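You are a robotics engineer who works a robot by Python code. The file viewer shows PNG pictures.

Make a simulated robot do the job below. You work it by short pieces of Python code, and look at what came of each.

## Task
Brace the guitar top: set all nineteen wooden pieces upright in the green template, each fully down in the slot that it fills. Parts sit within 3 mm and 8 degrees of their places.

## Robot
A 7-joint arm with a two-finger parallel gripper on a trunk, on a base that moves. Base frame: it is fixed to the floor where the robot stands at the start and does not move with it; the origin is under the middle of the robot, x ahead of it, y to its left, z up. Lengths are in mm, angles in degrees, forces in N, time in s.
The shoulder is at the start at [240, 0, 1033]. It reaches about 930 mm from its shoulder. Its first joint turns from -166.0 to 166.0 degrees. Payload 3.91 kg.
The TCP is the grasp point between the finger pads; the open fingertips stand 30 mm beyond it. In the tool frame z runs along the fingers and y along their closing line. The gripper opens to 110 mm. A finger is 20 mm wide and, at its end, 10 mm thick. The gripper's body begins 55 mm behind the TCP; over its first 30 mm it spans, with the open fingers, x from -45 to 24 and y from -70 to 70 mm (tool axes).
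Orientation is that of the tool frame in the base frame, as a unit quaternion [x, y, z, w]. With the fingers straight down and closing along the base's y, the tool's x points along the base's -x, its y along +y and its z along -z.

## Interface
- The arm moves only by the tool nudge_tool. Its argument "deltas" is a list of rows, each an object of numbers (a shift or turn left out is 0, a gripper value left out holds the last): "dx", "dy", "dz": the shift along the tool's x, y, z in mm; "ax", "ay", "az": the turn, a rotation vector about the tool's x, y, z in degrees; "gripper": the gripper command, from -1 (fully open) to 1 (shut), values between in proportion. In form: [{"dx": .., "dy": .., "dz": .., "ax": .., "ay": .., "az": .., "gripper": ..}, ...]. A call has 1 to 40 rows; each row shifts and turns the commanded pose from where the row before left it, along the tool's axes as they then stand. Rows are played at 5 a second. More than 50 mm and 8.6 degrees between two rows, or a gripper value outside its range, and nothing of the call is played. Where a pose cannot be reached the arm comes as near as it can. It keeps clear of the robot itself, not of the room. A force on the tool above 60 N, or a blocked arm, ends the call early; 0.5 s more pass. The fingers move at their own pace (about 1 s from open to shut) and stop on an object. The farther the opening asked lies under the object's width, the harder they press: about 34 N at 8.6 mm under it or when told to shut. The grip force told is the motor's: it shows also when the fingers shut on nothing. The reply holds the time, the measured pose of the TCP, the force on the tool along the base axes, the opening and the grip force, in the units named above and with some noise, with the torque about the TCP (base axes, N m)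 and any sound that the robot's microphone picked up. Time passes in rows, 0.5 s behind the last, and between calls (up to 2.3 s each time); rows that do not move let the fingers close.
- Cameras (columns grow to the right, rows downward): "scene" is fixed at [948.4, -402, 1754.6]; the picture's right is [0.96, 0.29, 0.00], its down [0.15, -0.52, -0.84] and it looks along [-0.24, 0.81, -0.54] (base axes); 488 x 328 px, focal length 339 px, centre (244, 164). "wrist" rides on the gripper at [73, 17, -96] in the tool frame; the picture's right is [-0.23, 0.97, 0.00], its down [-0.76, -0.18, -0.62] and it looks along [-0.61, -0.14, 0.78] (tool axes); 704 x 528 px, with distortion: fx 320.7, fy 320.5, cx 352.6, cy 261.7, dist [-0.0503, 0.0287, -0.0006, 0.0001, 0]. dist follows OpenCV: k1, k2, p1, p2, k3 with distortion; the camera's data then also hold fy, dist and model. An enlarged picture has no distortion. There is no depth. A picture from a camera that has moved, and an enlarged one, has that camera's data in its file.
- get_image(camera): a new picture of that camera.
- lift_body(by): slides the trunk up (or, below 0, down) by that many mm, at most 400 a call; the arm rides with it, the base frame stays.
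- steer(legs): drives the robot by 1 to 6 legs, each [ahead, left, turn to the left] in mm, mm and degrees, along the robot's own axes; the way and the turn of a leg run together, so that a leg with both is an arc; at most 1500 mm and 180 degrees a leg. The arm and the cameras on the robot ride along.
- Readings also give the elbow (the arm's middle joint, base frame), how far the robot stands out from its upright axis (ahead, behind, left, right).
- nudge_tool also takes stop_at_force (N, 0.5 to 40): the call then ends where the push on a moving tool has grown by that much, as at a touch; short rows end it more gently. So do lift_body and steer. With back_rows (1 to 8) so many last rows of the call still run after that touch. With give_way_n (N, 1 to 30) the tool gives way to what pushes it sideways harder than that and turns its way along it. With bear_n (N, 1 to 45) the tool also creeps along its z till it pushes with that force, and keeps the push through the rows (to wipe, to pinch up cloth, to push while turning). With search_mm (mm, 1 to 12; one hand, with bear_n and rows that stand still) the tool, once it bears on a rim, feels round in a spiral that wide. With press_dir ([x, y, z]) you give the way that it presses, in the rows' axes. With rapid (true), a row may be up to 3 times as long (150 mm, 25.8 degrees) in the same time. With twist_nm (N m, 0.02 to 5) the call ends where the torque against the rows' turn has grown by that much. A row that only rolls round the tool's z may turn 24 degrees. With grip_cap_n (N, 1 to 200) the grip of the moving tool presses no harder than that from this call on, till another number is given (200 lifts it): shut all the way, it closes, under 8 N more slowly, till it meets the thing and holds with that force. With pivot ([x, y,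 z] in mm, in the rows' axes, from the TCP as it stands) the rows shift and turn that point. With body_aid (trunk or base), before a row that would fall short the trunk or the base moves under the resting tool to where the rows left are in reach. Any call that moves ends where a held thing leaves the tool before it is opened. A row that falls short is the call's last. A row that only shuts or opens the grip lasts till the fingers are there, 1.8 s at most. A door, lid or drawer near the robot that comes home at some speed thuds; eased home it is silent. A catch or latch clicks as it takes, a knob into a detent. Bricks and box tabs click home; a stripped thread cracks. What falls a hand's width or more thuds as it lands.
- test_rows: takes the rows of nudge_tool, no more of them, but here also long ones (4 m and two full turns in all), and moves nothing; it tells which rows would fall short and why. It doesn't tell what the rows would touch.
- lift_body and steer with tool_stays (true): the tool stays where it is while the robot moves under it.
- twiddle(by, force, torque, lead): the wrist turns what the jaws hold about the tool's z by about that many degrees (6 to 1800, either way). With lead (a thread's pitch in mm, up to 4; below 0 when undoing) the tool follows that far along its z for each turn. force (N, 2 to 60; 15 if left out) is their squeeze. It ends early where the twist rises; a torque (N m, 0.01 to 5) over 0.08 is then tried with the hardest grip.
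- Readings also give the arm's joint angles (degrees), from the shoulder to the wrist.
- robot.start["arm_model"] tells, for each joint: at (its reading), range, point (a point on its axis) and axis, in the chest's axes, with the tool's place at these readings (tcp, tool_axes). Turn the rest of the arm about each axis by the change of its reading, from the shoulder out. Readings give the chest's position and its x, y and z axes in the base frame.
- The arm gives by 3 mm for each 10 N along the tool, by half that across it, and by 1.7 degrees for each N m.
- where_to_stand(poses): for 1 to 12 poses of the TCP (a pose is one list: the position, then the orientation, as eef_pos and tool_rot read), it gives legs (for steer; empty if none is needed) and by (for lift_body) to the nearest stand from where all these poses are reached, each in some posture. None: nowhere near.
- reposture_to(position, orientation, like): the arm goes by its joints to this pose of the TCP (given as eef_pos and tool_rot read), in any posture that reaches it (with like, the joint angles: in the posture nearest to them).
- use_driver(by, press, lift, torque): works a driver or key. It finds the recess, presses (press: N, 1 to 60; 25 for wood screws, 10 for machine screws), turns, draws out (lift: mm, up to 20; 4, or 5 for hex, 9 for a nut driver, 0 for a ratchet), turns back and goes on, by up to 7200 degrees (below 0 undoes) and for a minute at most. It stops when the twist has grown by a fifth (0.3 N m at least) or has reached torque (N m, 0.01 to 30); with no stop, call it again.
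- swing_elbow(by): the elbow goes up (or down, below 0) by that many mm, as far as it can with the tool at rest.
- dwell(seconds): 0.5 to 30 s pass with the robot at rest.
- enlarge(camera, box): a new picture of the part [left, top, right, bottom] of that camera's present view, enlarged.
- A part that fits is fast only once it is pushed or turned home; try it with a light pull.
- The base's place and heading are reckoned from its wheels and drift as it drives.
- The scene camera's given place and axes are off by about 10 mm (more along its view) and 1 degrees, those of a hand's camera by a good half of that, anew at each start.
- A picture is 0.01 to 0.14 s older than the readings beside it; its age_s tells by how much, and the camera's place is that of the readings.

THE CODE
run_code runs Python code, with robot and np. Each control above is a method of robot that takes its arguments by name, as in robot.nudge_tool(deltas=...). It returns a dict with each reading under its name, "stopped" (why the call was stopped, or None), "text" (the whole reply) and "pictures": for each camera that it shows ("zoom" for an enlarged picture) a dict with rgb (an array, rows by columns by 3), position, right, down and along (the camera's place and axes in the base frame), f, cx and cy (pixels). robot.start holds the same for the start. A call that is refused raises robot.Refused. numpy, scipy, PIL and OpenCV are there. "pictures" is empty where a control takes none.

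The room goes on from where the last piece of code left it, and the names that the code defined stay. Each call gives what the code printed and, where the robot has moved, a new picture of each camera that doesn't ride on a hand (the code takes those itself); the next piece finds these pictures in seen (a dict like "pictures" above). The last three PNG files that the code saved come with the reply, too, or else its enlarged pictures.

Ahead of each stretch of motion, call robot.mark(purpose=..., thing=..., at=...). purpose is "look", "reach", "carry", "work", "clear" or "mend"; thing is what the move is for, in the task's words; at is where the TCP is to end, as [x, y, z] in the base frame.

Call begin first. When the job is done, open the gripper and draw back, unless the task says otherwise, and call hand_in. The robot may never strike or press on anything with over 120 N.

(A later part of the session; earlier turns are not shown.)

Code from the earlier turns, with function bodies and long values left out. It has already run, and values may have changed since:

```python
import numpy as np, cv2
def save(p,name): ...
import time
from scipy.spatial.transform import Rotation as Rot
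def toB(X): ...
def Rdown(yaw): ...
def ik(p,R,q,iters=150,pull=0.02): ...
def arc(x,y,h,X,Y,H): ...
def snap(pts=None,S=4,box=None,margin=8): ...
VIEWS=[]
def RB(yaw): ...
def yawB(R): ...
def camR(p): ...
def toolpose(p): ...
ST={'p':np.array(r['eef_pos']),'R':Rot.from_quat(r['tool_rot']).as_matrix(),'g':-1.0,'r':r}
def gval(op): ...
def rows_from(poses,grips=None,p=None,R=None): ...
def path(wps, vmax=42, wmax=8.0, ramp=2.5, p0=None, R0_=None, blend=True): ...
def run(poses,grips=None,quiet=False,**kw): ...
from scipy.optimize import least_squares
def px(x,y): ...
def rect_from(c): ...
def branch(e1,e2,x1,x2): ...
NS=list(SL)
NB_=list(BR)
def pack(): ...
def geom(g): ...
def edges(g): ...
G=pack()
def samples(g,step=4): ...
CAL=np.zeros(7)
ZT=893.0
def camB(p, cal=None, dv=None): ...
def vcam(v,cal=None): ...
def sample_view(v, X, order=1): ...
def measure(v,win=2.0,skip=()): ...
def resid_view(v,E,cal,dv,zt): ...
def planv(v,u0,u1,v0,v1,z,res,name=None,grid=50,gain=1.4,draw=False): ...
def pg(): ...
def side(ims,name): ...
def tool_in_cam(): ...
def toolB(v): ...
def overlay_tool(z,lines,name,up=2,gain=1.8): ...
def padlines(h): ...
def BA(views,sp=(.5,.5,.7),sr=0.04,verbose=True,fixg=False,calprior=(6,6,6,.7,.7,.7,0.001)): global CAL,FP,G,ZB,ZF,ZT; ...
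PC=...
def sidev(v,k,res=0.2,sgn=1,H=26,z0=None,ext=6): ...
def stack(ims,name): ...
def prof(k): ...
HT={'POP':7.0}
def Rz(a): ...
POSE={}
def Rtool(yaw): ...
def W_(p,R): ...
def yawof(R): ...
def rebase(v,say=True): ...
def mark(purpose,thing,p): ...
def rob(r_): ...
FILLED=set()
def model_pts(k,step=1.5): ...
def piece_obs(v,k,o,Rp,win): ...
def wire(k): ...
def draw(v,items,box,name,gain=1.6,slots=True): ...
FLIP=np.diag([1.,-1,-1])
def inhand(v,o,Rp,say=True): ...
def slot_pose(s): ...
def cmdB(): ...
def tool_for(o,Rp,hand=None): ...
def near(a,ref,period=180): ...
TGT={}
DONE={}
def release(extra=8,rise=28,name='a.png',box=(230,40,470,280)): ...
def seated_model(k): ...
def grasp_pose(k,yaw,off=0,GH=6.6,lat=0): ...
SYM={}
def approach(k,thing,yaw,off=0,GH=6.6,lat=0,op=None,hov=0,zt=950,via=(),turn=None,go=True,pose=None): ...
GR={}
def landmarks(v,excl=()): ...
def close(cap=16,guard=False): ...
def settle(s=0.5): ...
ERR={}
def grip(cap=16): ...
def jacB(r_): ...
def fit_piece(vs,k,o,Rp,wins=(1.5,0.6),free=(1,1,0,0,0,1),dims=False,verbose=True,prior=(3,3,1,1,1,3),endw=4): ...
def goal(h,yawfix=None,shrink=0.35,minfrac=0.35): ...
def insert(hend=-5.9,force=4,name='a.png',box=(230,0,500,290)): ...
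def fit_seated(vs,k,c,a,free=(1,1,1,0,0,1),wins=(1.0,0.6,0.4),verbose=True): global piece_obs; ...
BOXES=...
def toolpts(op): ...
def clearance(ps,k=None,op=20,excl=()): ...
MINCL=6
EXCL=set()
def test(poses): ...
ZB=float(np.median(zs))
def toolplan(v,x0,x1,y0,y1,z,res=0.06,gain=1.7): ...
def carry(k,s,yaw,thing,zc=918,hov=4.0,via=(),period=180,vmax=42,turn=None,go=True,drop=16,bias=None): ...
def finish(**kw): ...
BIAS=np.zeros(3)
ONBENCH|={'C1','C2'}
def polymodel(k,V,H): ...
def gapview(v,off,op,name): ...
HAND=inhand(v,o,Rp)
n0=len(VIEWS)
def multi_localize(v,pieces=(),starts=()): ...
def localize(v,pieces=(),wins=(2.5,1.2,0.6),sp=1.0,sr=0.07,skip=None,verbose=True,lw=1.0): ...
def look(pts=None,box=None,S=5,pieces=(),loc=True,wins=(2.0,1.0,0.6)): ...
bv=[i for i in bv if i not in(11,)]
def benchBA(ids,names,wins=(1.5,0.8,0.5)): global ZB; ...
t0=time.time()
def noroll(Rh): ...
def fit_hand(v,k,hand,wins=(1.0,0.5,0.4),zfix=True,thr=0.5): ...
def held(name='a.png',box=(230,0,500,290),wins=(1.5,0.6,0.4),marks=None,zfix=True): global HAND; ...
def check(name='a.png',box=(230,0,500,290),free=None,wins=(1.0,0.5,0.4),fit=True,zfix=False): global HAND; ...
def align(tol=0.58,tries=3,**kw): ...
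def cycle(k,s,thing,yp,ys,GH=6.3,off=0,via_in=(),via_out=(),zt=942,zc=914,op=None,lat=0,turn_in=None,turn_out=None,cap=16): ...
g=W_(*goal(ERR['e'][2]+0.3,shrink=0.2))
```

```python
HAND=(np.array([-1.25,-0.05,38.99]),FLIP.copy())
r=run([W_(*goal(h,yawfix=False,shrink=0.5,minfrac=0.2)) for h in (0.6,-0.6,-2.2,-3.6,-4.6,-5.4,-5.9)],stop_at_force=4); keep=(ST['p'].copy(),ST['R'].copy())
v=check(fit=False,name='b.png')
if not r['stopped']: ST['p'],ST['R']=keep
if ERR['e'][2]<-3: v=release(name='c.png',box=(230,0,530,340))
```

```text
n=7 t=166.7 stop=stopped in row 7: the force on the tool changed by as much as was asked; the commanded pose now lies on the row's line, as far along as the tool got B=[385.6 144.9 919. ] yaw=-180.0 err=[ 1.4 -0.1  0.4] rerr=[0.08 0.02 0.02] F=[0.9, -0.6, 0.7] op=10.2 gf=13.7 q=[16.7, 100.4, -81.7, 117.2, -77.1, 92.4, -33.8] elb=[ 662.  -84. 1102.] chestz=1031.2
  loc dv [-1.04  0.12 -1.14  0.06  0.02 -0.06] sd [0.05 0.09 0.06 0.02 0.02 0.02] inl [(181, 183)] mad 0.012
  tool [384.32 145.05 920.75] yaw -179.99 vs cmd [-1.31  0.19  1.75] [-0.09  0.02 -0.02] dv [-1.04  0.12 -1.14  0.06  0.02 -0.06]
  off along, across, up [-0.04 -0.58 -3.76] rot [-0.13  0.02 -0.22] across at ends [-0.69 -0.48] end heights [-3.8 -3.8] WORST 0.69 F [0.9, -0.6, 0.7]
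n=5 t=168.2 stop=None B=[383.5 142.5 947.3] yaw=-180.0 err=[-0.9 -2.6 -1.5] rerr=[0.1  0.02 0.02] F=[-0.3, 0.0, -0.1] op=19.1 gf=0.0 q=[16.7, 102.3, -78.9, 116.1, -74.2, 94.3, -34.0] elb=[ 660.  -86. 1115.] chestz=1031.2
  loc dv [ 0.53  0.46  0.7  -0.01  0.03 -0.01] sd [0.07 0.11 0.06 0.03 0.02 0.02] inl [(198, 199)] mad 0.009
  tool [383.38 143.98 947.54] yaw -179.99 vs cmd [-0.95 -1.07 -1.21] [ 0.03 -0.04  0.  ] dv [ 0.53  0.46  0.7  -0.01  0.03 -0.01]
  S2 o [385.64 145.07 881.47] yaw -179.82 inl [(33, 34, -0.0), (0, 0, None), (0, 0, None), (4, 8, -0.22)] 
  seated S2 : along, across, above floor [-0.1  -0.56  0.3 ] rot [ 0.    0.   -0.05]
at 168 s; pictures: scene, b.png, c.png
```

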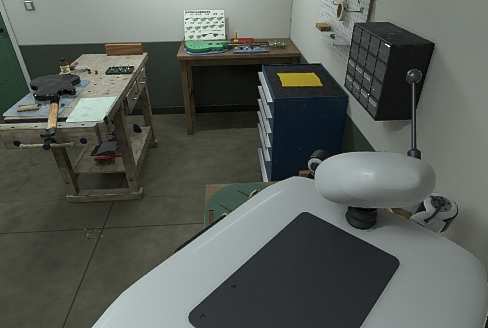

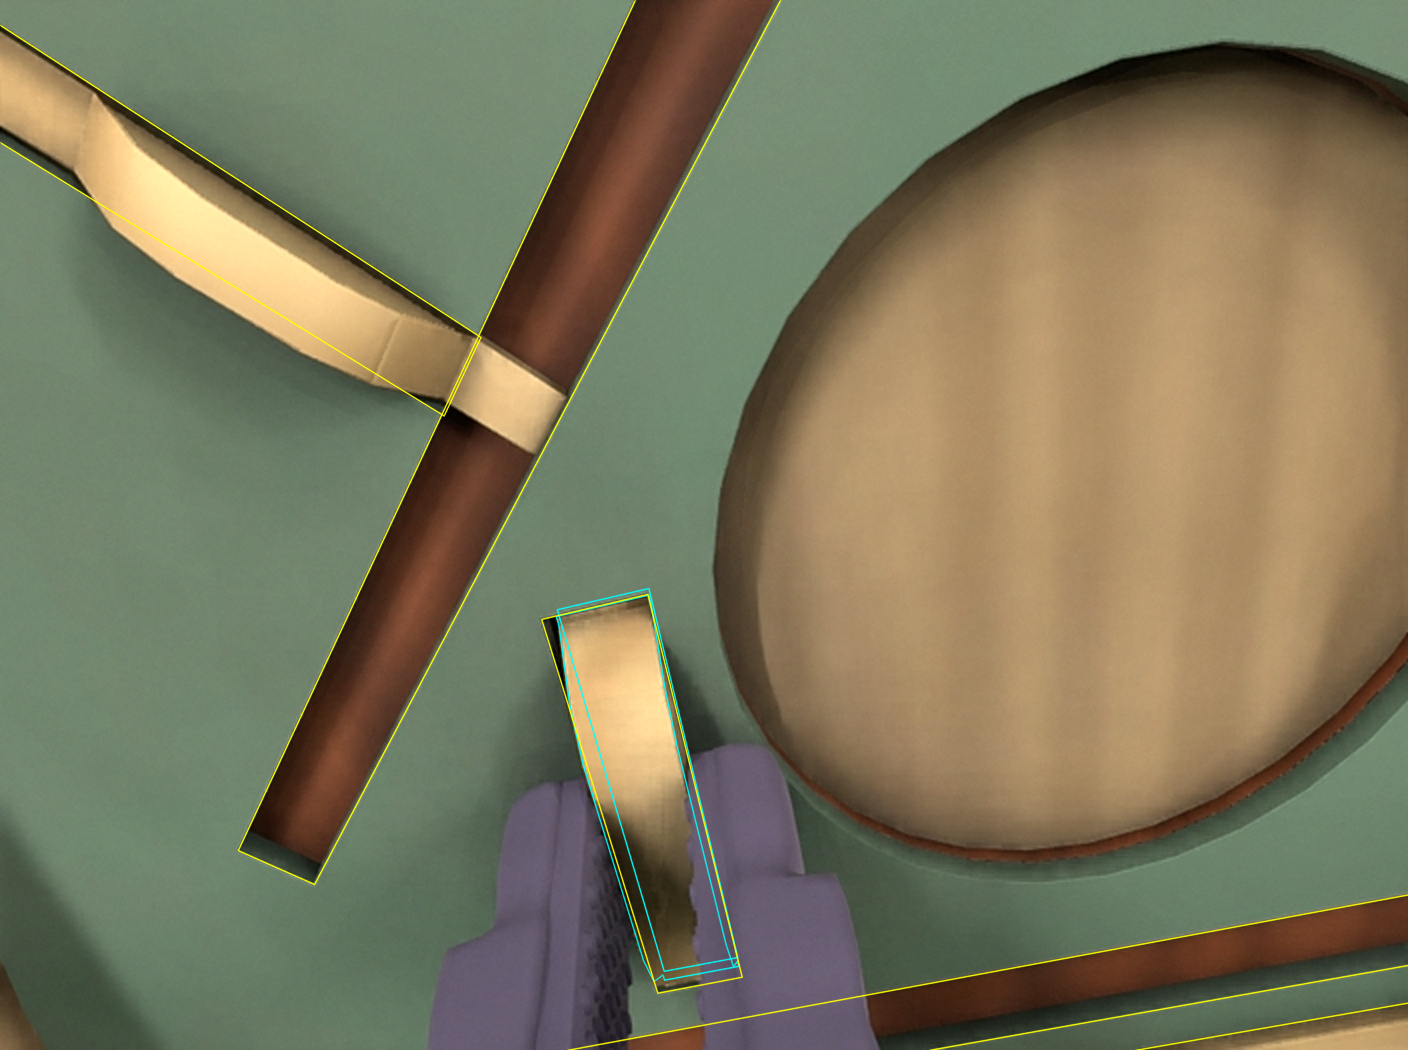

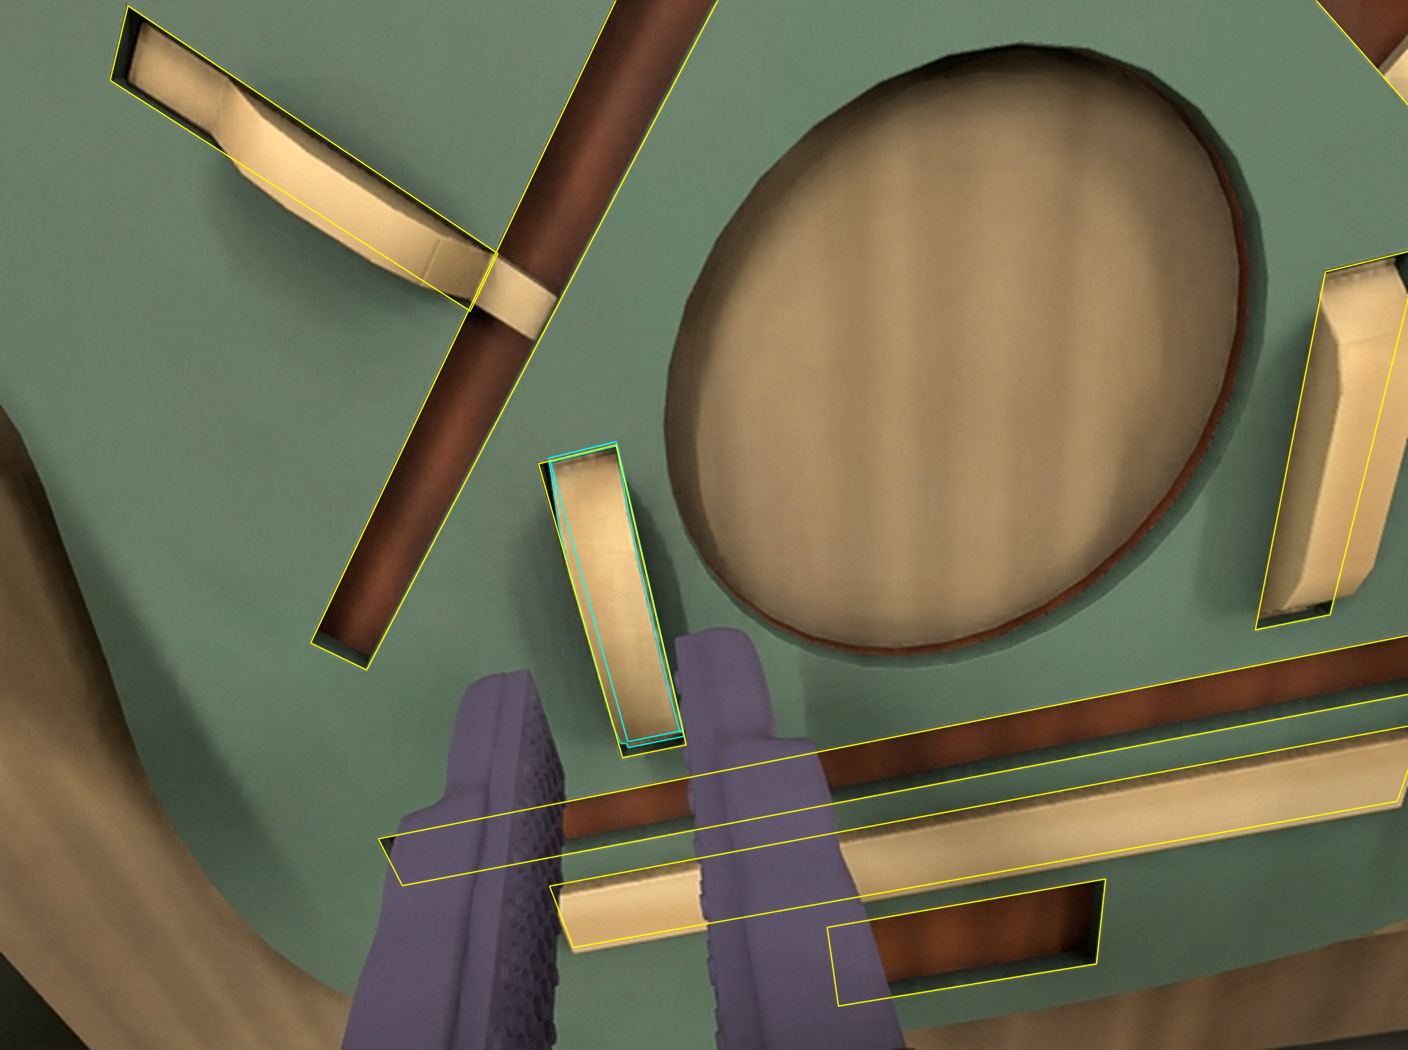

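```python
def pick(k,thing,yp,GH=6.3,off=0,lat=0,op=None,zt=945,via=(),turn=None,hov=11,cap=16,guard=False):
    r=approach(k,thing,yp,GH=GH,off=off,zt=zt,via=via,op=op,lat=lat,turn=turn,hov=hov); assert r is not None and not r['stopped']
    settle(); v=look(pieces=sorted(ONBENCH),wins=(2.5,1.2,0.6)); rebase(v)
    p,R=cmdB(); pg_,Rg=grasp_pose(k,yp,off,GH,lat); d=pg_-p; n=np.linalg.norm(d[:2]); d[:2]*=max(0,1-0.4/max(n,1e-6)); d[2]+=0.15
    rows=[W_(p+d*f,R) for f in (0.4,0.8,1)]
    if guard:
        r=run(rows,stop_at_force=5); assert not r['stopped']
        return grip(cap)
    return run(rows+[rows[-1]]*2,grips=[None]*4+[1.0],grip_cap_n=cap)
def cycle(k,s,thing,yp,ys,GH=6.3,off=0,via_in=(),via_out=(),zt=945,zc=914,op=None,lat=0,turn_in=None,turn_out=None,cap=16):
    r=pick(k,thing,yp,GH,off,lat,op,zt,via_in,turn_in,cap=cap)
    v=held('a.png'); assert abs(r['opening']-PC[k][4])<2 and abs(HAND[0][1])<0.6 and abs(HAND[0][2]-30-GH)<2.6
    r=carry(k,s,ys,thing,zc=zc,via=via_out,turn=turn_out,hov=4.5); assert r is not None and not r['stopped']
    v=check(name='a.png',zfix=True); return finish()
cycle('F6','fSm','middle finger brace',117,135,GH=6.2,op=19,via_out=[(340,108)])
```

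```text
clearance {'TB': 73.9, 'NB': 168.6, 'wall': 12.7, 'cab': 225.8}
n=13 t=171.3 stop=None B=[758.2  69.2 909.5] yaw=117.0 err=[1.1 3.5 2. ] rerr=[-0.19 -0.17  0.25] F=[0.1, 0.9, 0.5] op=19.1 gf=0.2 q=[51.8, 98.5, -85.5, 96.8, -81.0, 93.7, -26.7] elb=[ 726. -287. 1090.] chestz=1031.2
  loc dv [-0.01  0.34 -0.78  0.01 -0.01 -0.01] sd [0.22 0.27 0.24 0.06 0.06 0.06] inl [(0, 0), (122, 138), (66, 80), (234, 260), (193, 194), (198, 205)] mad 0.082
  tool [757.99  70.13 910.75] yaw 116.99 vs cmd [0.85 4.46 3.29] [-0.27  0.06  0.24] dv [-0.01  0.34 -0.78  0.01 -0.01 -0.01]
n=5 t=174.4 stop=None B=[757.3  62.6 896.9] yaw=117.0 err=[ 0.1 -3.5  0.3] rerr=[ 0.09 -0.13  0.01] F=[0.1, 0.4, -0.8] op=5.9 gf=17.8 q=[52.6, 96.9, -85.9, 98.2, -82.6, 93.3, -26.2] elb=[ 729. -297. 1077.] chestz=1030.0
  loc dv [-0.67  0.42  0.25 -0.01  0.01 -0.01] sd [0.21 0.3  0.24 0.06 0.06 0.06] inl [(0, 0), (18, 21), (60, 73), (170, 231), (235, 235), (188, 195)] mad 0.084
  tool [756.77  65.1  896.33] yaw 117.02 vs cmd [-0.44 -0.97 -0.28] [ 0.05 -0.05  0.03] dv [-0.67  0.42  0.25 -0.01  0.01 -0.01]
  by survey: in hand [ 0.47  0.66 36.07]
  side offset says depth -0.44
  F6 o [756.44  65.35 860.26] yaw 117.12 inl [(32, 33, 0.02), (23, 27, 0.04), (10, 10, 0.0), (0, 0, None)] 
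  in hand [ 0.5  -0.11 36.07] [-0.   0.2 -0.1]
  clearance {'TB': 33.1, 'NB': 160.8, 'wall': 13.0, 'cab': 222.8}
n=24 t=179.3 stop=None B=[188.5  65.9 922.6] yaw=135.1 err=[-0.3 -2.1 -3.5] rerr=[ 0.32 -0.34 -0.06] F=[-0.3, 0.2, 0.4] op=5.9 gf=17.8 q=[-8.5, 108.6, -84.0, 123.5, -71.4, 85.2, 41.7] elb=[ 541.   15. 1150.] chestz=1030.5
  loc dv [ 0.66  0.38  0.72 -0.03 -0.09  0.02] sd [0.03 0.08 0.06 0.03 0.01 0.01] inl [(169, 169)] mad 0.005
  side offset says depth -0.31
  F6 o [189.29  67.54 886.96] yaw 135.05 inl [(30, 30, 0.02), (23, 27, 0.06), (10, 10, -0.0), (0, 0, None)] 
  in hand [ 0.54 -0.11 36.07] [ 0.    0.2  -0.04]
  tool [189.46  67.18 923.03] yaw 135.01 vs cmd [ 0.65 -0.86 -3.07] [ 0.24 -0.32 -0.12] dv [ 0.66  0.38  0.72 -0.03 -0.09  0.02]
  off along, across, up [-1.07 -0.09  1.43] rot [-0.39  0.06 -0.17] across at ends [-0.21  0.02] end heights [1.4 1.5] WORST 1.08 F [-0.3, 0.2, 0.4]
  loc dv [ 0.5   0.66 -0.6  -0.01 -0.05  0.03] sd [0.03 0.09 0.06 0.03 0.01 0.01] inl [(165, 165)] mad 0.005
  F6 o [188.26  67.59 887.03] yaw 135.04 inl [(30, 30, 0.02), (23, 27, 0.06), (10, 10, 0.0), (0, 0, None)] 
  in hand [ 0.54 -0.12 36.07] [ 0.    0.2  -0.04]
  tool [188.44  67.23 923.1 ] yaw 135.00 vs cmd [-0.46 -0.41  0.17] [ 0.    0.01 -0.01] dv [ 0.5   0.66 -0.6  -0.01 -0.05  0.03]
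  off along, across, up [-0.3   0.59  1.51] rot [-0.38  0.05 -0.19] across at ends [0.47 0.71] end heights [1.5 1.5] WORST 0.71 F [-0.2, 0.3, -0.6]
  loc dv [ 0.32 -0.14  0.66  0.04  0.01 -0.07] sd [0.03 0.08 0.06 0.03 0.01 0.01] inl [(171, 171)] mad 0.006
  F6 o [188.36  68.6  886.99] yaw 135.05 inl [(30, 30, 0.02), (23, 27, 0.06), (10, 10, 0.0), (0, 0, None)] 
  in hand [ 0.54 -0.11 36.07] [-0.    0.2  -0.04]
  tool [188.54  68.24 923.06] yaw 135.01 vs cmd [0.   0.71 0.07] [-0.01 -0.    0.01] dv [ 0.32 -0.14  0.66  0.04  0.01 -0.07]
  off along, across, up [ 0.33 -0.19  1.47] rot [-0.38  0.06 -0.18] across at ends [-0.31 -0.08] end heights [1.4 1.5] WORST 0.34 F [-0.4, 0.6, -0.1]
n=6 t=182.6 stop=None B=[188.1  68.5 915.1] yaw=135.1 err=[-0.5  0.3 -0.6] rerr=[-0.11 -0.11  0.06] F=[-1.1, 0.0, 2.0] op=5.9 gf=17.5 q=[-8.8, 108.2, -84.9, 123.4, -72.1, 84.8, 41.8] elb=[ 540.   14. 1150.] chestz=1032.0
  loc dv [ 0.84  0.55 -0.04 -0.03 -0.06  0.01] sd [0.03 0.08 0.06 0.03 0.01 0.01] inl [(160, 160)] mad 0.005
  tool [188.43  68.47 917.  ] yaw 135.03 vs cmd [-0.15  0.36  1.3 ] [ 0.   -0.04  0.02] dv [ 0.84  0.55 -0.04 -0.03 -0.06  0.01]
  off along, across, up [ 0.56 -0.29 -4.6 ] rot [-0.41  0.08 -0.15] across at ends [-0.39 -0.19] end heights [-4.6 -4.5] WORST 0.57 F [-1.1, 0.0, 2.0]
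n=5 t=184.7 stop=None B=[188.2  66.9 944.1] yaw=135.1 err=[-0.3 -1.2  0.4] rerr=[-0.   -0.13  0.06] F=[0.0, -0.6, 0.2] op=15.1 gf=0.1 q=[-8.3, 109.9, -81.7, 122.2, -68.9, 86.8, 41.0] elb=[ 542.   10. 1159.] chestz=1031.9
  loc dv [-0.26 -0.66  1.13 -0.04  0.03  0.09] sd [0.03 0.09 0.06 0.03 0.01 0.01] inl [(207, 207)] mad 0.006
  tool [188.72  67.91 943.27] yaw 135.05 vs cmd [ 0.14 -0.2  -0.42] [-0.06 -0.11  0.05] dv [-0.26 -0.66  1.13 -0.04  0.03  0.09]
  F6 o [188.67  68.81 881.3 ] yaw 135.20 inl [(48, 48, 0.0), (0, 0, None), (0, 0, None), (10, 10, 0.01)] 
  seated F6 : along, across, above floor [ 0.27 -0.56  0.13] rot [ 0.    0.   -0.02]
at 185 s; pictures: scene, a.png, b.png, c.png
```

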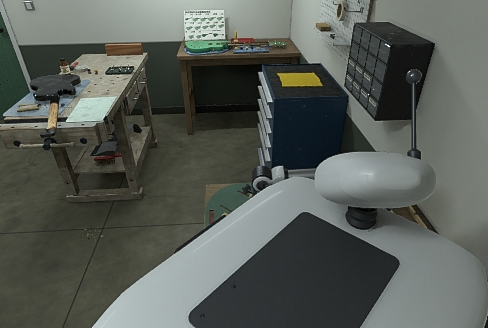

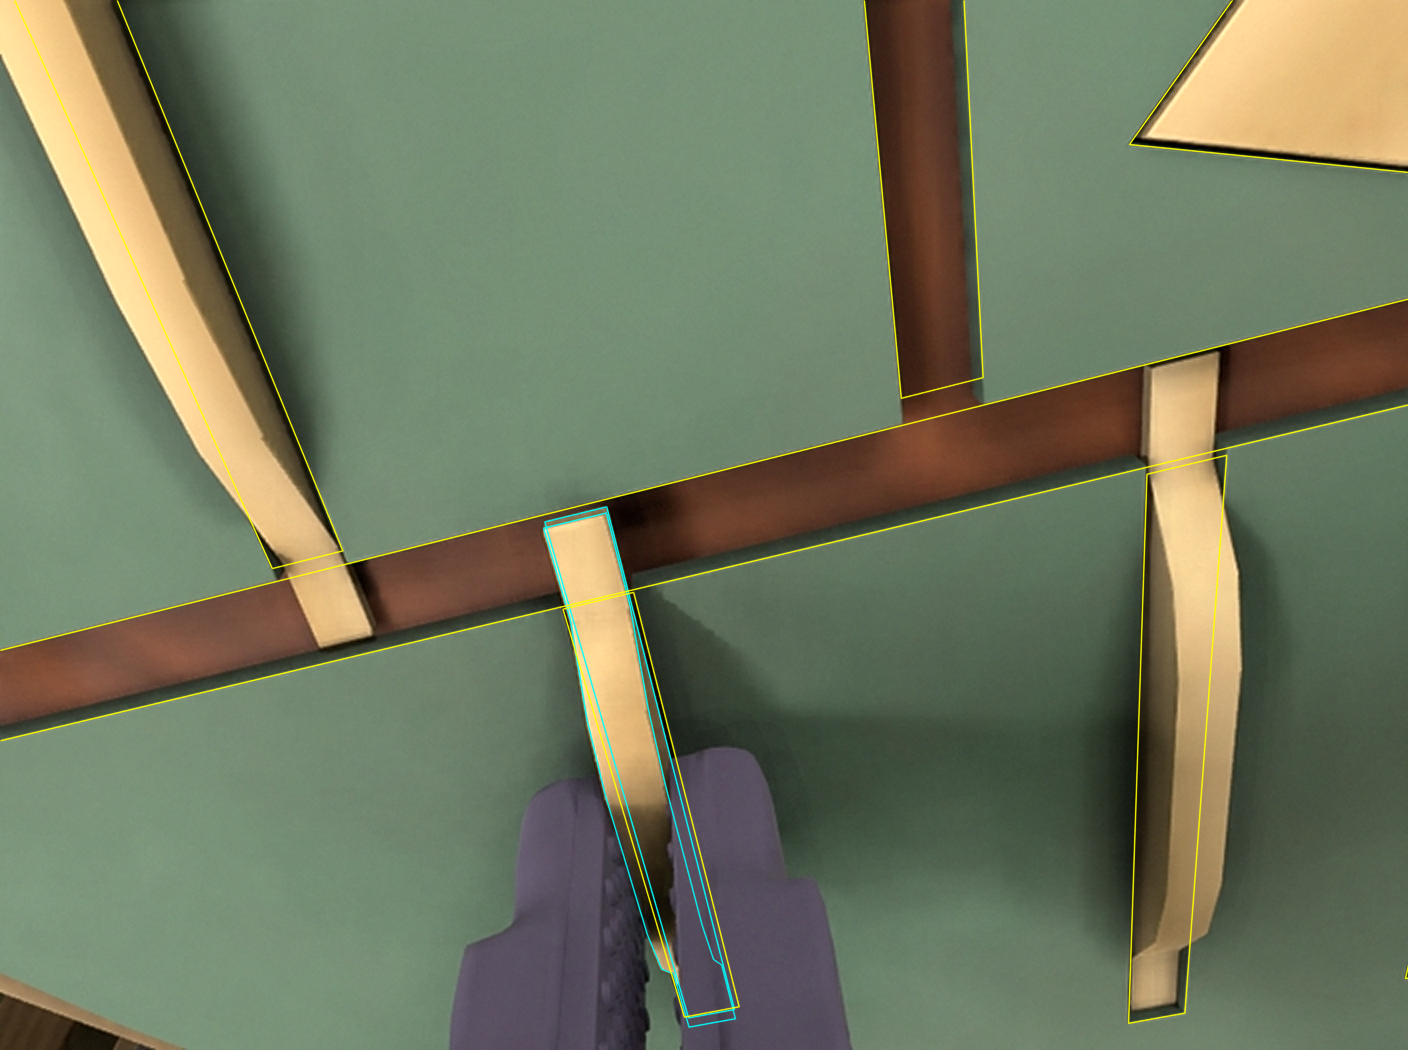

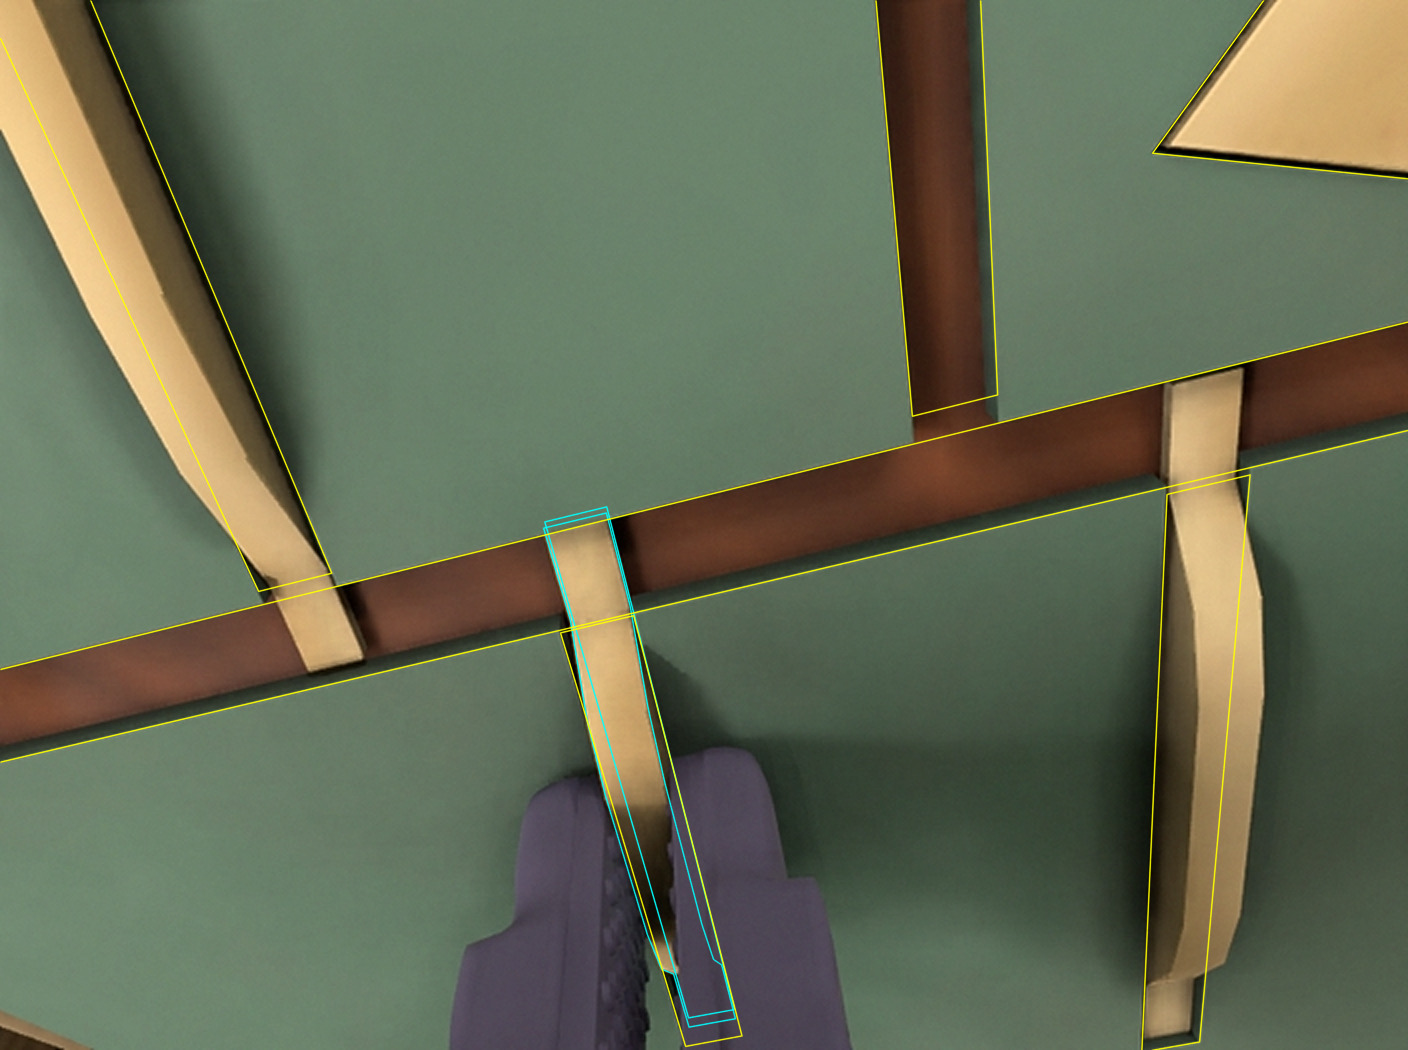

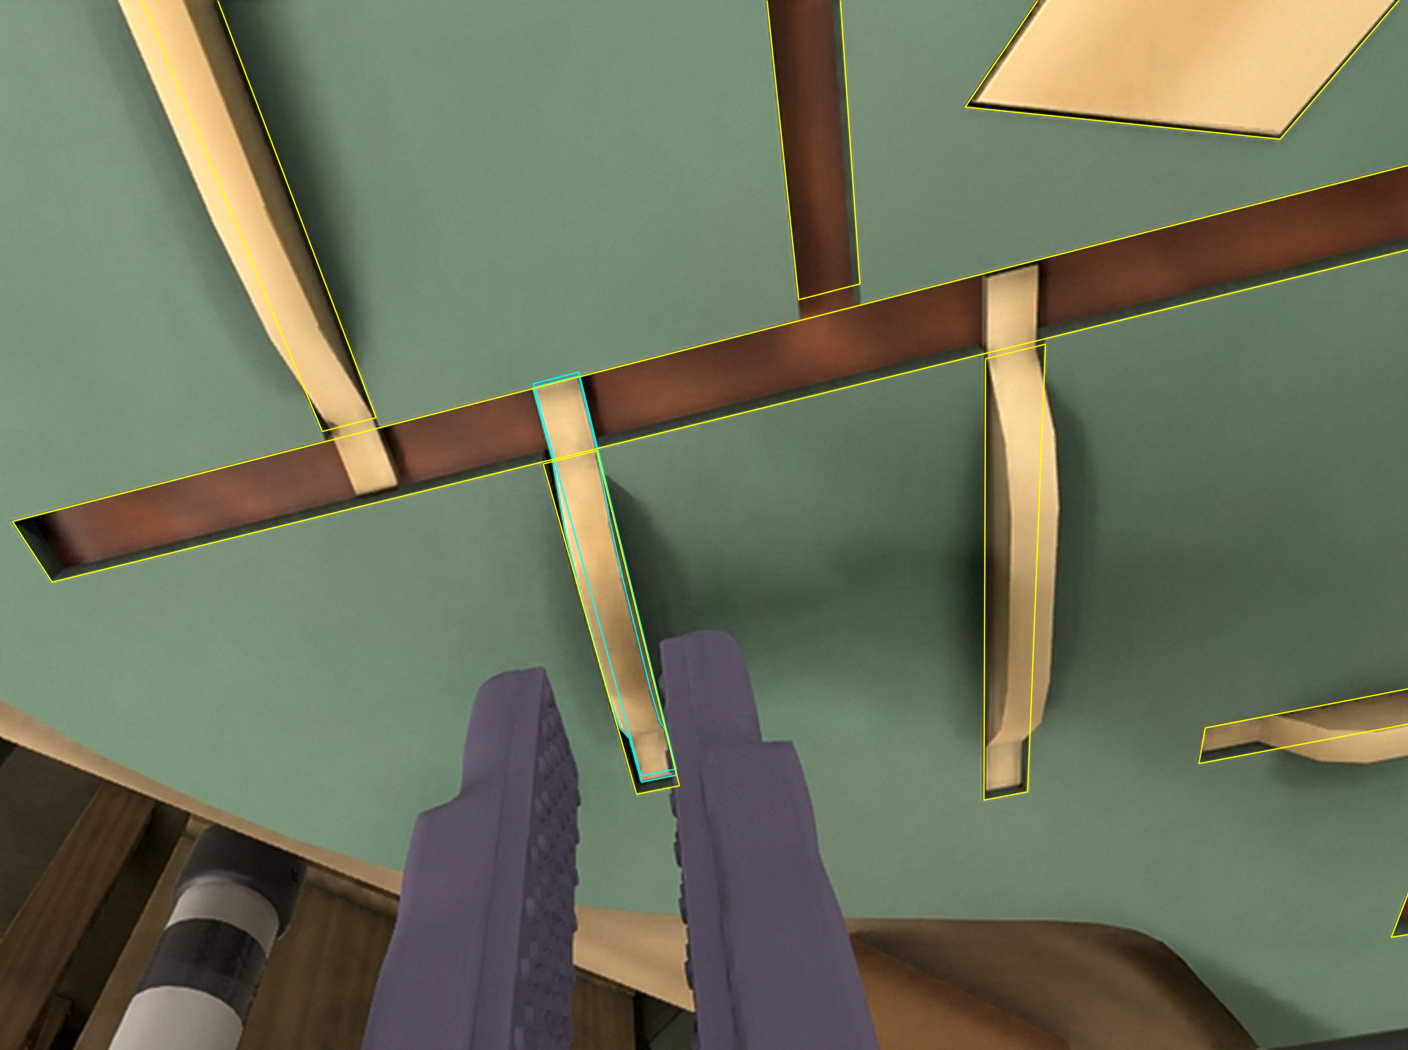

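```python
np.set_printoptions(suppress=True,precision=2,linewidth=170)
print(PC); print({k:(POSE[k][0].round(2),round(yawof(POSE[k][1]),2)) for k in POSE}); print(HT,SYM); print(G); print(BOXES,EXCL,MINCL); print(ONBENCH,FILLED,BIAS); print(len(VIEWS)); 
print({k:(DONE[k][0],DONE[k][1].round(2),round(yawof(DONE[k][2]),2)) for k in DONE})
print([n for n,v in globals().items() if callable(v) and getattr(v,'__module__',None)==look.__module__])
```

```text
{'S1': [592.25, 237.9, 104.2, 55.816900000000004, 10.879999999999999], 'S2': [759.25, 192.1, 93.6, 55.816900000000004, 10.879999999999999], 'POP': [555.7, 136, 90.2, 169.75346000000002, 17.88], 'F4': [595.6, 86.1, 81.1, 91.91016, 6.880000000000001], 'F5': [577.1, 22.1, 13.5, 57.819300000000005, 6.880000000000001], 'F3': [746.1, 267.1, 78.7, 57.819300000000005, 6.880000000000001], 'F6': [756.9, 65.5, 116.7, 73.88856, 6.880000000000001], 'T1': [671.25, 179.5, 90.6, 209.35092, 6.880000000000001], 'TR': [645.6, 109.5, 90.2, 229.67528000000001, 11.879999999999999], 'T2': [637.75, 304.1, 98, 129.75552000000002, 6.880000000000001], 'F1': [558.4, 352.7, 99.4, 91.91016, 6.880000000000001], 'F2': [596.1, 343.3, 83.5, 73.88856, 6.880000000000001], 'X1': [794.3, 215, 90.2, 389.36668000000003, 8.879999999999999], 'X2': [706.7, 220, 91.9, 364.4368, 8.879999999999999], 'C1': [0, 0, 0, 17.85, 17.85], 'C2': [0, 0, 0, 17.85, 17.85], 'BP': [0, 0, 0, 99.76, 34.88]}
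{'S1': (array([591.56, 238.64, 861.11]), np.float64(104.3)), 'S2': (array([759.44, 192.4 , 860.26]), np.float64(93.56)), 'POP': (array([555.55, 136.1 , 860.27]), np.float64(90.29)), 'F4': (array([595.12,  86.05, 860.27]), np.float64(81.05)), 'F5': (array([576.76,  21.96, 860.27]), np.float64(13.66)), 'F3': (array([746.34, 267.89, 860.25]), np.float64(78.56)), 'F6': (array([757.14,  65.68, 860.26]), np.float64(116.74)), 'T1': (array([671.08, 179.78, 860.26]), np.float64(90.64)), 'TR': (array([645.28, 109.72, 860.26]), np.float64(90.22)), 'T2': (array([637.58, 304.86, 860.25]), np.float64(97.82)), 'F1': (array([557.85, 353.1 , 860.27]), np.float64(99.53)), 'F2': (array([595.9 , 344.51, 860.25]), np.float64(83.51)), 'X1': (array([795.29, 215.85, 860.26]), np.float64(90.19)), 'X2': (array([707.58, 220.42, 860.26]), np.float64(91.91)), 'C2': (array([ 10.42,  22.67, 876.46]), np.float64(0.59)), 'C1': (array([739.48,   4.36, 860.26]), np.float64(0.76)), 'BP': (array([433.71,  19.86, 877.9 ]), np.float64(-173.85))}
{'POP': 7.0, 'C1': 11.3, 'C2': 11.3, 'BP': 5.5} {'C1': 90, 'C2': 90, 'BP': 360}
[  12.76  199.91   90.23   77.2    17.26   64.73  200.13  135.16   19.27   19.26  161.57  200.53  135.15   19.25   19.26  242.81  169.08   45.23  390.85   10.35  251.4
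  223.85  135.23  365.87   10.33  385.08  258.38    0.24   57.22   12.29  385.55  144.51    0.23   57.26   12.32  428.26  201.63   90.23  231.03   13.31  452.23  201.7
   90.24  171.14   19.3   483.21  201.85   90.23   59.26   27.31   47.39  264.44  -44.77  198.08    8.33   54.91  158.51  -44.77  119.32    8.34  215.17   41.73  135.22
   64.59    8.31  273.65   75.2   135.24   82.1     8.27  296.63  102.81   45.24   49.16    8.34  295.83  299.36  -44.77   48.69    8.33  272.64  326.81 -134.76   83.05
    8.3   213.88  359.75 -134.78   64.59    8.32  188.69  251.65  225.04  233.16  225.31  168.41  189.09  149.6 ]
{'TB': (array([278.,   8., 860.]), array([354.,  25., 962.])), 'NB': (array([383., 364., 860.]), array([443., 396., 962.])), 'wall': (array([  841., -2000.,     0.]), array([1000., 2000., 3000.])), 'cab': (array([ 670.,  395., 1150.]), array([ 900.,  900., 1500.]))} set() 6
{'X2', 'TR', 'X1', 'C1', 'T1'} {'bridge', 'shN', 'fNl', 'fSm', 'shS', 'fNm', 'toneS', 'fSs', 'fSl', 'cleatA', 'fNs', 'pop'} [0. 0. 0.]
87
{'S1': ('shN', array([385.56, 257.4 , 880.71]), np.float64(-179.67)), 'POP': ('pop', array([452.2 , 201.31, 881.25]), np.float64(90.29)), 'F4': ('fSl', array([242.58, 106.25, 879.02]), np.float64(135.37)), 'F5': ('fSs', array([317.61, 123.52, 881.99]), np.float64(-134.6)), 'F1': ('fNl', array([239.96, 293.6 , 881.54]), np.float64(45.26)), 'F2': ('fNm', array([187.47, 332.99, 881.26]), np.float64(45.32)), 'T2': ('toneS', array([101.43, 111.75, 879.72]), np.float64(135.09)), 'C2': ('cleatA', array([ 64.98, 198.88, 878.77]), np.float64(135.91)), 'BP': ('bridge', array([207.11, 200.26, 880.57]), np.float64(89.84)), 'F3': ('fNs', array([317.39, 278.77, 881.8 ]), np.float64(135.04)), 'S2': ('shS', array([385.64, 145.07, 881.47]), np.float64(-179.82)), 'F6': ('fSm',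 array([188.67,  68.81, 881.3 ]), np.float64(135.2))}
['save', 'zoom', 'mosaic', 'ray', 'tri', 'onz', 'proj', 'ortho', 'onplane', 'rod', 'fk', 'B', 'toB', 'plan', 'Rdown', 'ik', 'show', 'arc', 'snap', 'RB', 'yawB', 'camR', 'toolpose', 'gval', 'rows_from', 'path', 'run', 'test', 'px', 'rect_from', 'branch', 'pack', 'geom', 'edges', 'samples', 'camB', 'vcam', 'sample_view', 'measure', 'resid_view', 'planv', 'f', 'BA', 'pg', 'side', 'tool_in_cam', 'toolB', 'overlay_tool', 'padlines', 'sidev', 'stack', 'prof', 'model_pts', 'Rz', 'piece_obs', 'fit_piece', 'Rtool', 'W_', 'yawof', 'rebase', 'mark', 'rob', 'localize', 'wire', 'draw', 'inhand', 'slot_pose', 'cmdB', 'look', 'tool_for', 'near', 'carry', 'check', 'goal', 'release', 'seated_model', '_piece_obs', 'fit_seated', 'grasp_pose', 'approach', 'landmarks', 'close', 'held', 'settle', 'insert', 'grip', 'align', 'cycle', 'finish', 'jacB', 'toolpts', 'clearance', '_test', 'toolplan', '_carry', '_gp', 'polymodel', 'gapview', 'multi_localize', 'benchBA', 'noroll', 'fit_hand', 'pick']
at 185 s; pictures: none, as the robot has not moved
```

```python
print(NS,NB_)
p=robot.get_image(camera='wrist')['pictures']['wrist']; save(p,'a.png')
p=robot.get_image(camera='scene')['pictures']['scene']; save(p,'b.png')
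```

```text
['tail', 'cleatA', 'cleatB', 'X1', 'X2', 'shN', 'shS', 'trans', 'pop', 'neck'] ['toneL', 'toneS', 'fSm', 'fSl', 'fSs', 'fNs', 'fNl', 'fNm']
at 185 s; pictures: a.png, b.png
```

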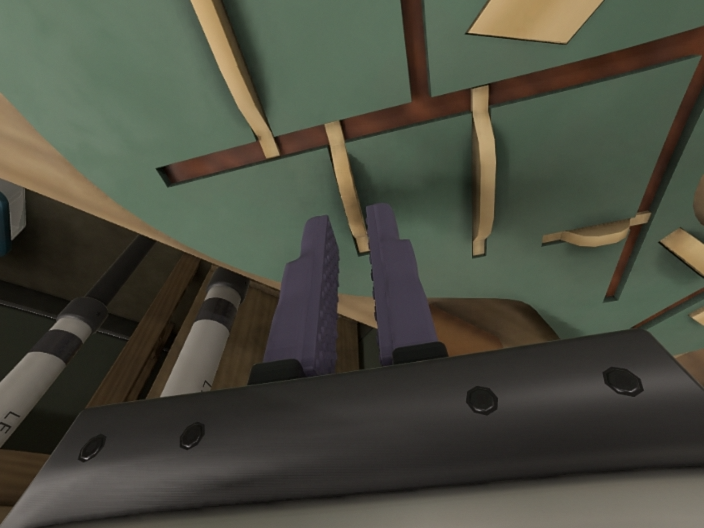

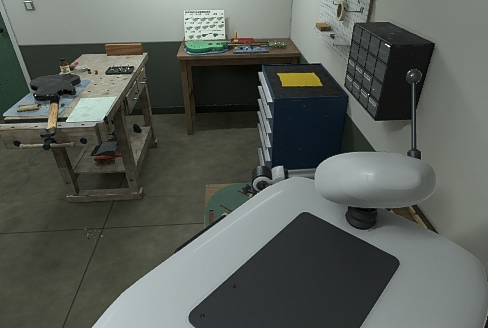

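```python
r=approach('C1','cleat',90,GH=5.6,op=29,zt=945,via=[(330,85),(560,50)],hov=13)
if r is not None and not r['stopped']:
    settle(); v=look(pieces=sorted(ONBENCH),wins=(2.5,1.2,0.6)); rebase(v)
    draw(v,[(k,*POSE[k]) for k in sorted(ONBENCH)],(150,0,600,340),'a.png',slots=False)
    draw(v,[('C1',*POSE['C1'])],(290,170,410,260),'b.png',slots=False)
```

```text
clearance {'TB': 34.0, 'NB': 180.6, 'wall': 43.9, 'cab': 263.4}
n=17 t=188.5 stop=None B=[739.    3.  908.1] yaw=90.6 err=[-0.5 -1.4 -0.8] rerr=[ 0.09 -0.06 -0.18] F=[-0.1, -0.4, -0.1] op=29.0 gf=0.0 q=[62.3, 96.1, -82.5, 109.3, -81.6, 95.0, 1.7] elb=[ 720. -355. 1076.] chestz=1033.9
  loc dv [-0.76 -0.34 -0.23 -0.   -0.   -0.02] sd [0.21 0.24 0.26 0.07 0.07 0.06] inl [(0, 0), (46, 52), (31, 35), (172, 208), (112, 112), (113, 113)] mad 0.097
  tool [738.77   5.28 908.84] yaw 90.73 vs cmd [-0.71  0.92 -0.02] [-0.    0.21 -0.03] dv [-0.76 -0.34 -0.23 -0.   -0.   -0.02]
at 189 s; pictures: scene, a.png, b.png
```

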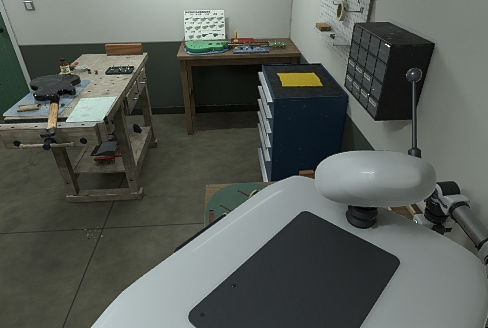

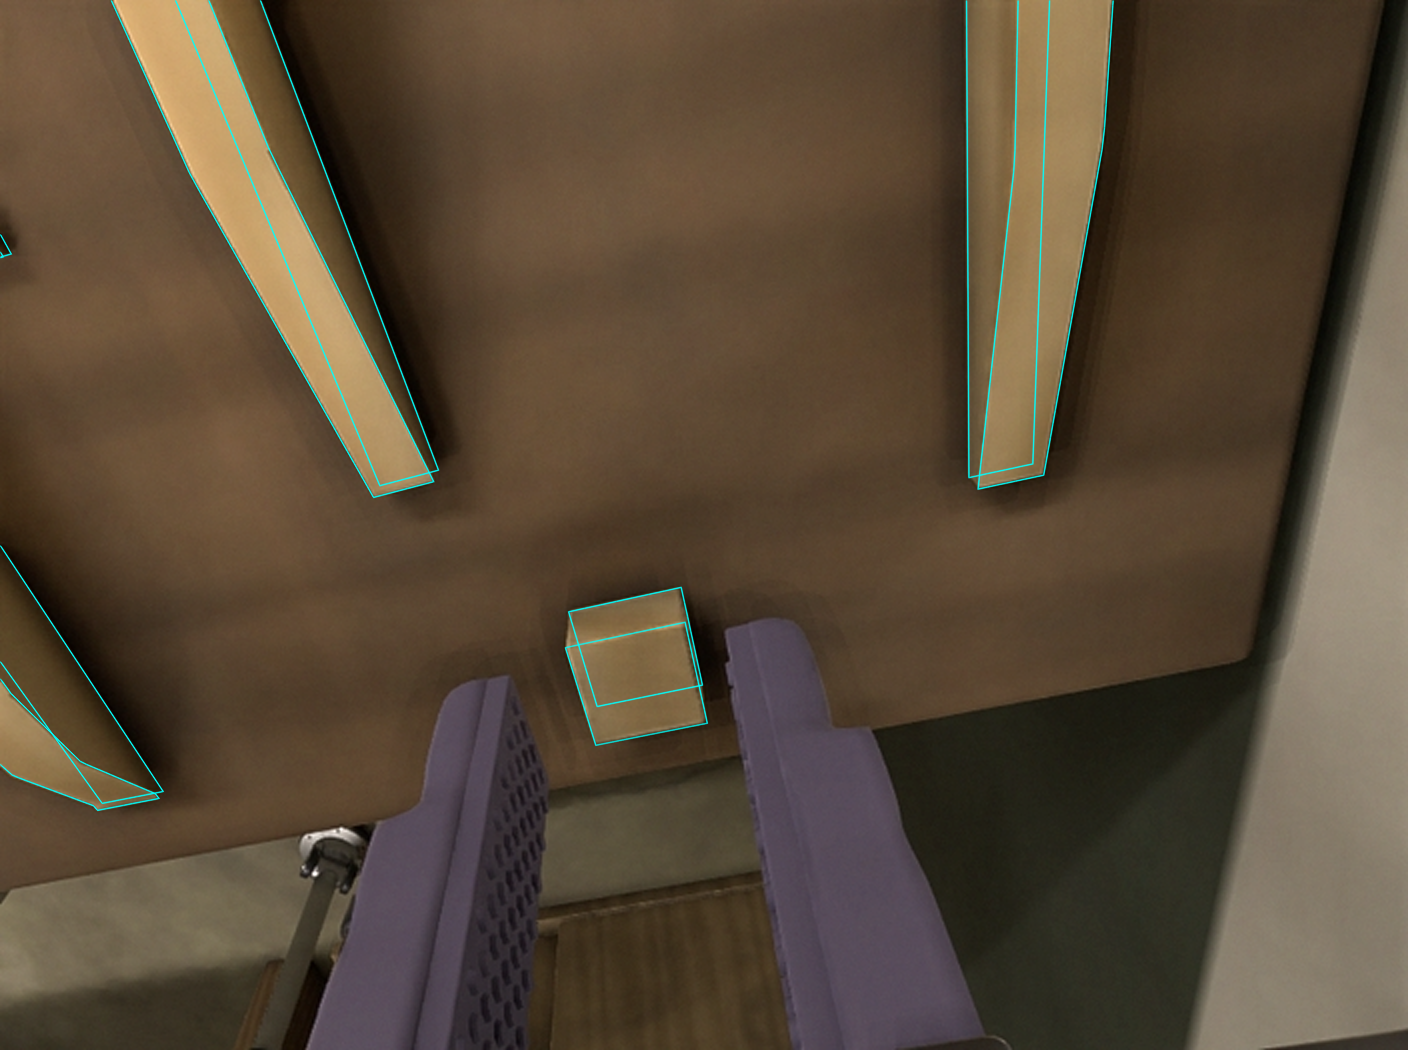

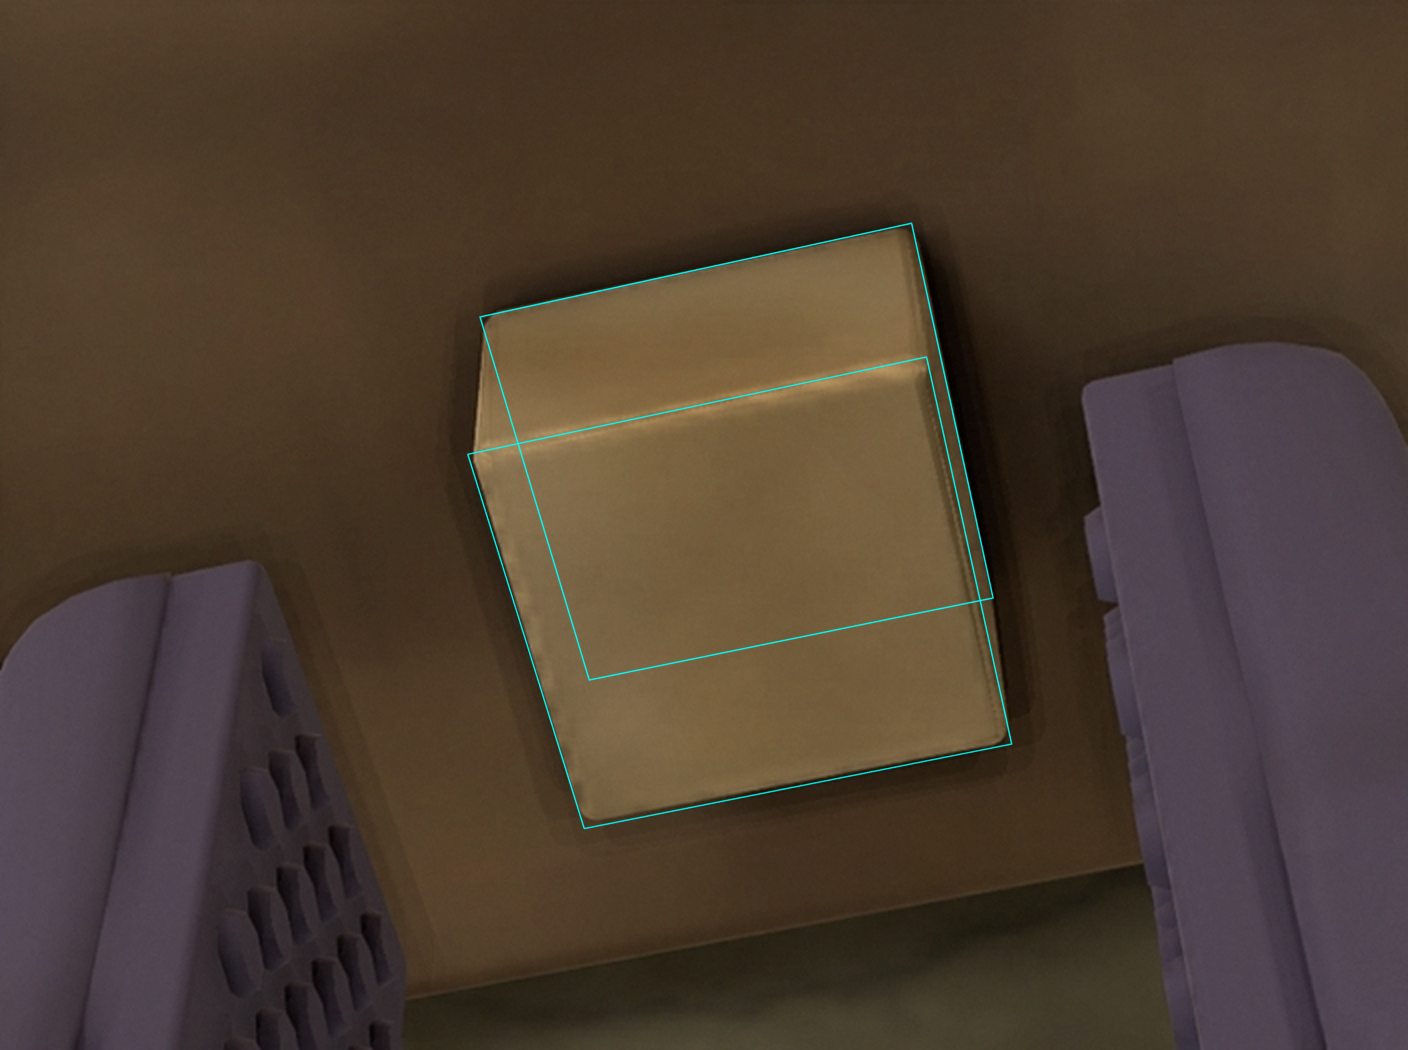

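```python
def descend(cap=16,guard=False):
    k=GR['k']; p,R=cmdB(); pg_,Rg=grasp_pose(k,GR['yaw'],GR['off'],GR['GH'],GR['lat']); d=pg_-p; n=np.linalg.norm(d[:2]); d[:2]*=max(0,1-0.4/max(n,1e-6)); d[2]+=0.15
    rows=[W_(p+d*f,R) for f in (0.4,0.8,1)]
    if guard:
        r=run(rows,stop_at_force=5); assert not r['stopped']
        return grip(cap)
    return run(rows+[rows[-1]]*2,grips=[None]*4+[1.0],grip_cap_n=cap)
GR['GH']=5.8
r=descend()
ONBENCH.discard('C1'); v=look(pieces=sorted(ONBENCH),wins=(2.5,1.2,0.6)); rebase(v)
pt,Rt=toolB(v); o,Rp=POSE['C1']; d=Rt.T@(o-pt); print('by survey',d)
HAND=(np.array([d[0],-0.1,d[2]]),FLIP.copy())
draw(v,[('C1',pt+Rt@HAND[0],Rt@HAND[1])],(290,170,410,260),'a.png',slots=False)
side([toolplan(v,-15,20,-15,15,d[2]-11.3,res=0.05),toolplan(v,-15,20,-15,15,d[2],res=0.05)],'b.png')
```

```text
n=5 t=191.3 stop=None B=[739.7   3.1 895.6] yaw=90.6 err=[ 0.4 -1.6 -0.6] rerr=[ 0.17 -0.26 -0.15] F=[-0.5, -0.5, 0.6] op=17.2 gf=16.3 q=[62.4, 95.3, -83.8, 109.7, -82.9, 94.0, 1.8] elb=[ 720. -354. 1072.] chestz=1033.9
  loc dv [ 0.33  0.18  0.3  -0.    0.    0.01] sd [0.22 0.23 0.25 0.07 0.07 0.06] inl [(0, 0), (32, 36), (165, 182), (111, 111), (107, 113)] mad 0.100
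  tool [739.     5.09 895.76] yaw 90.67 vs cmd [-0.24  0.41 -0.45] [-0.02 -0.13 -0.06] dv [ 0.33  0.18  0.3  -0.    0.    0.01]
by survey [-0.72  0.52 35.5 ]
at 191 s; pictures: scene, a.png, b.png
```

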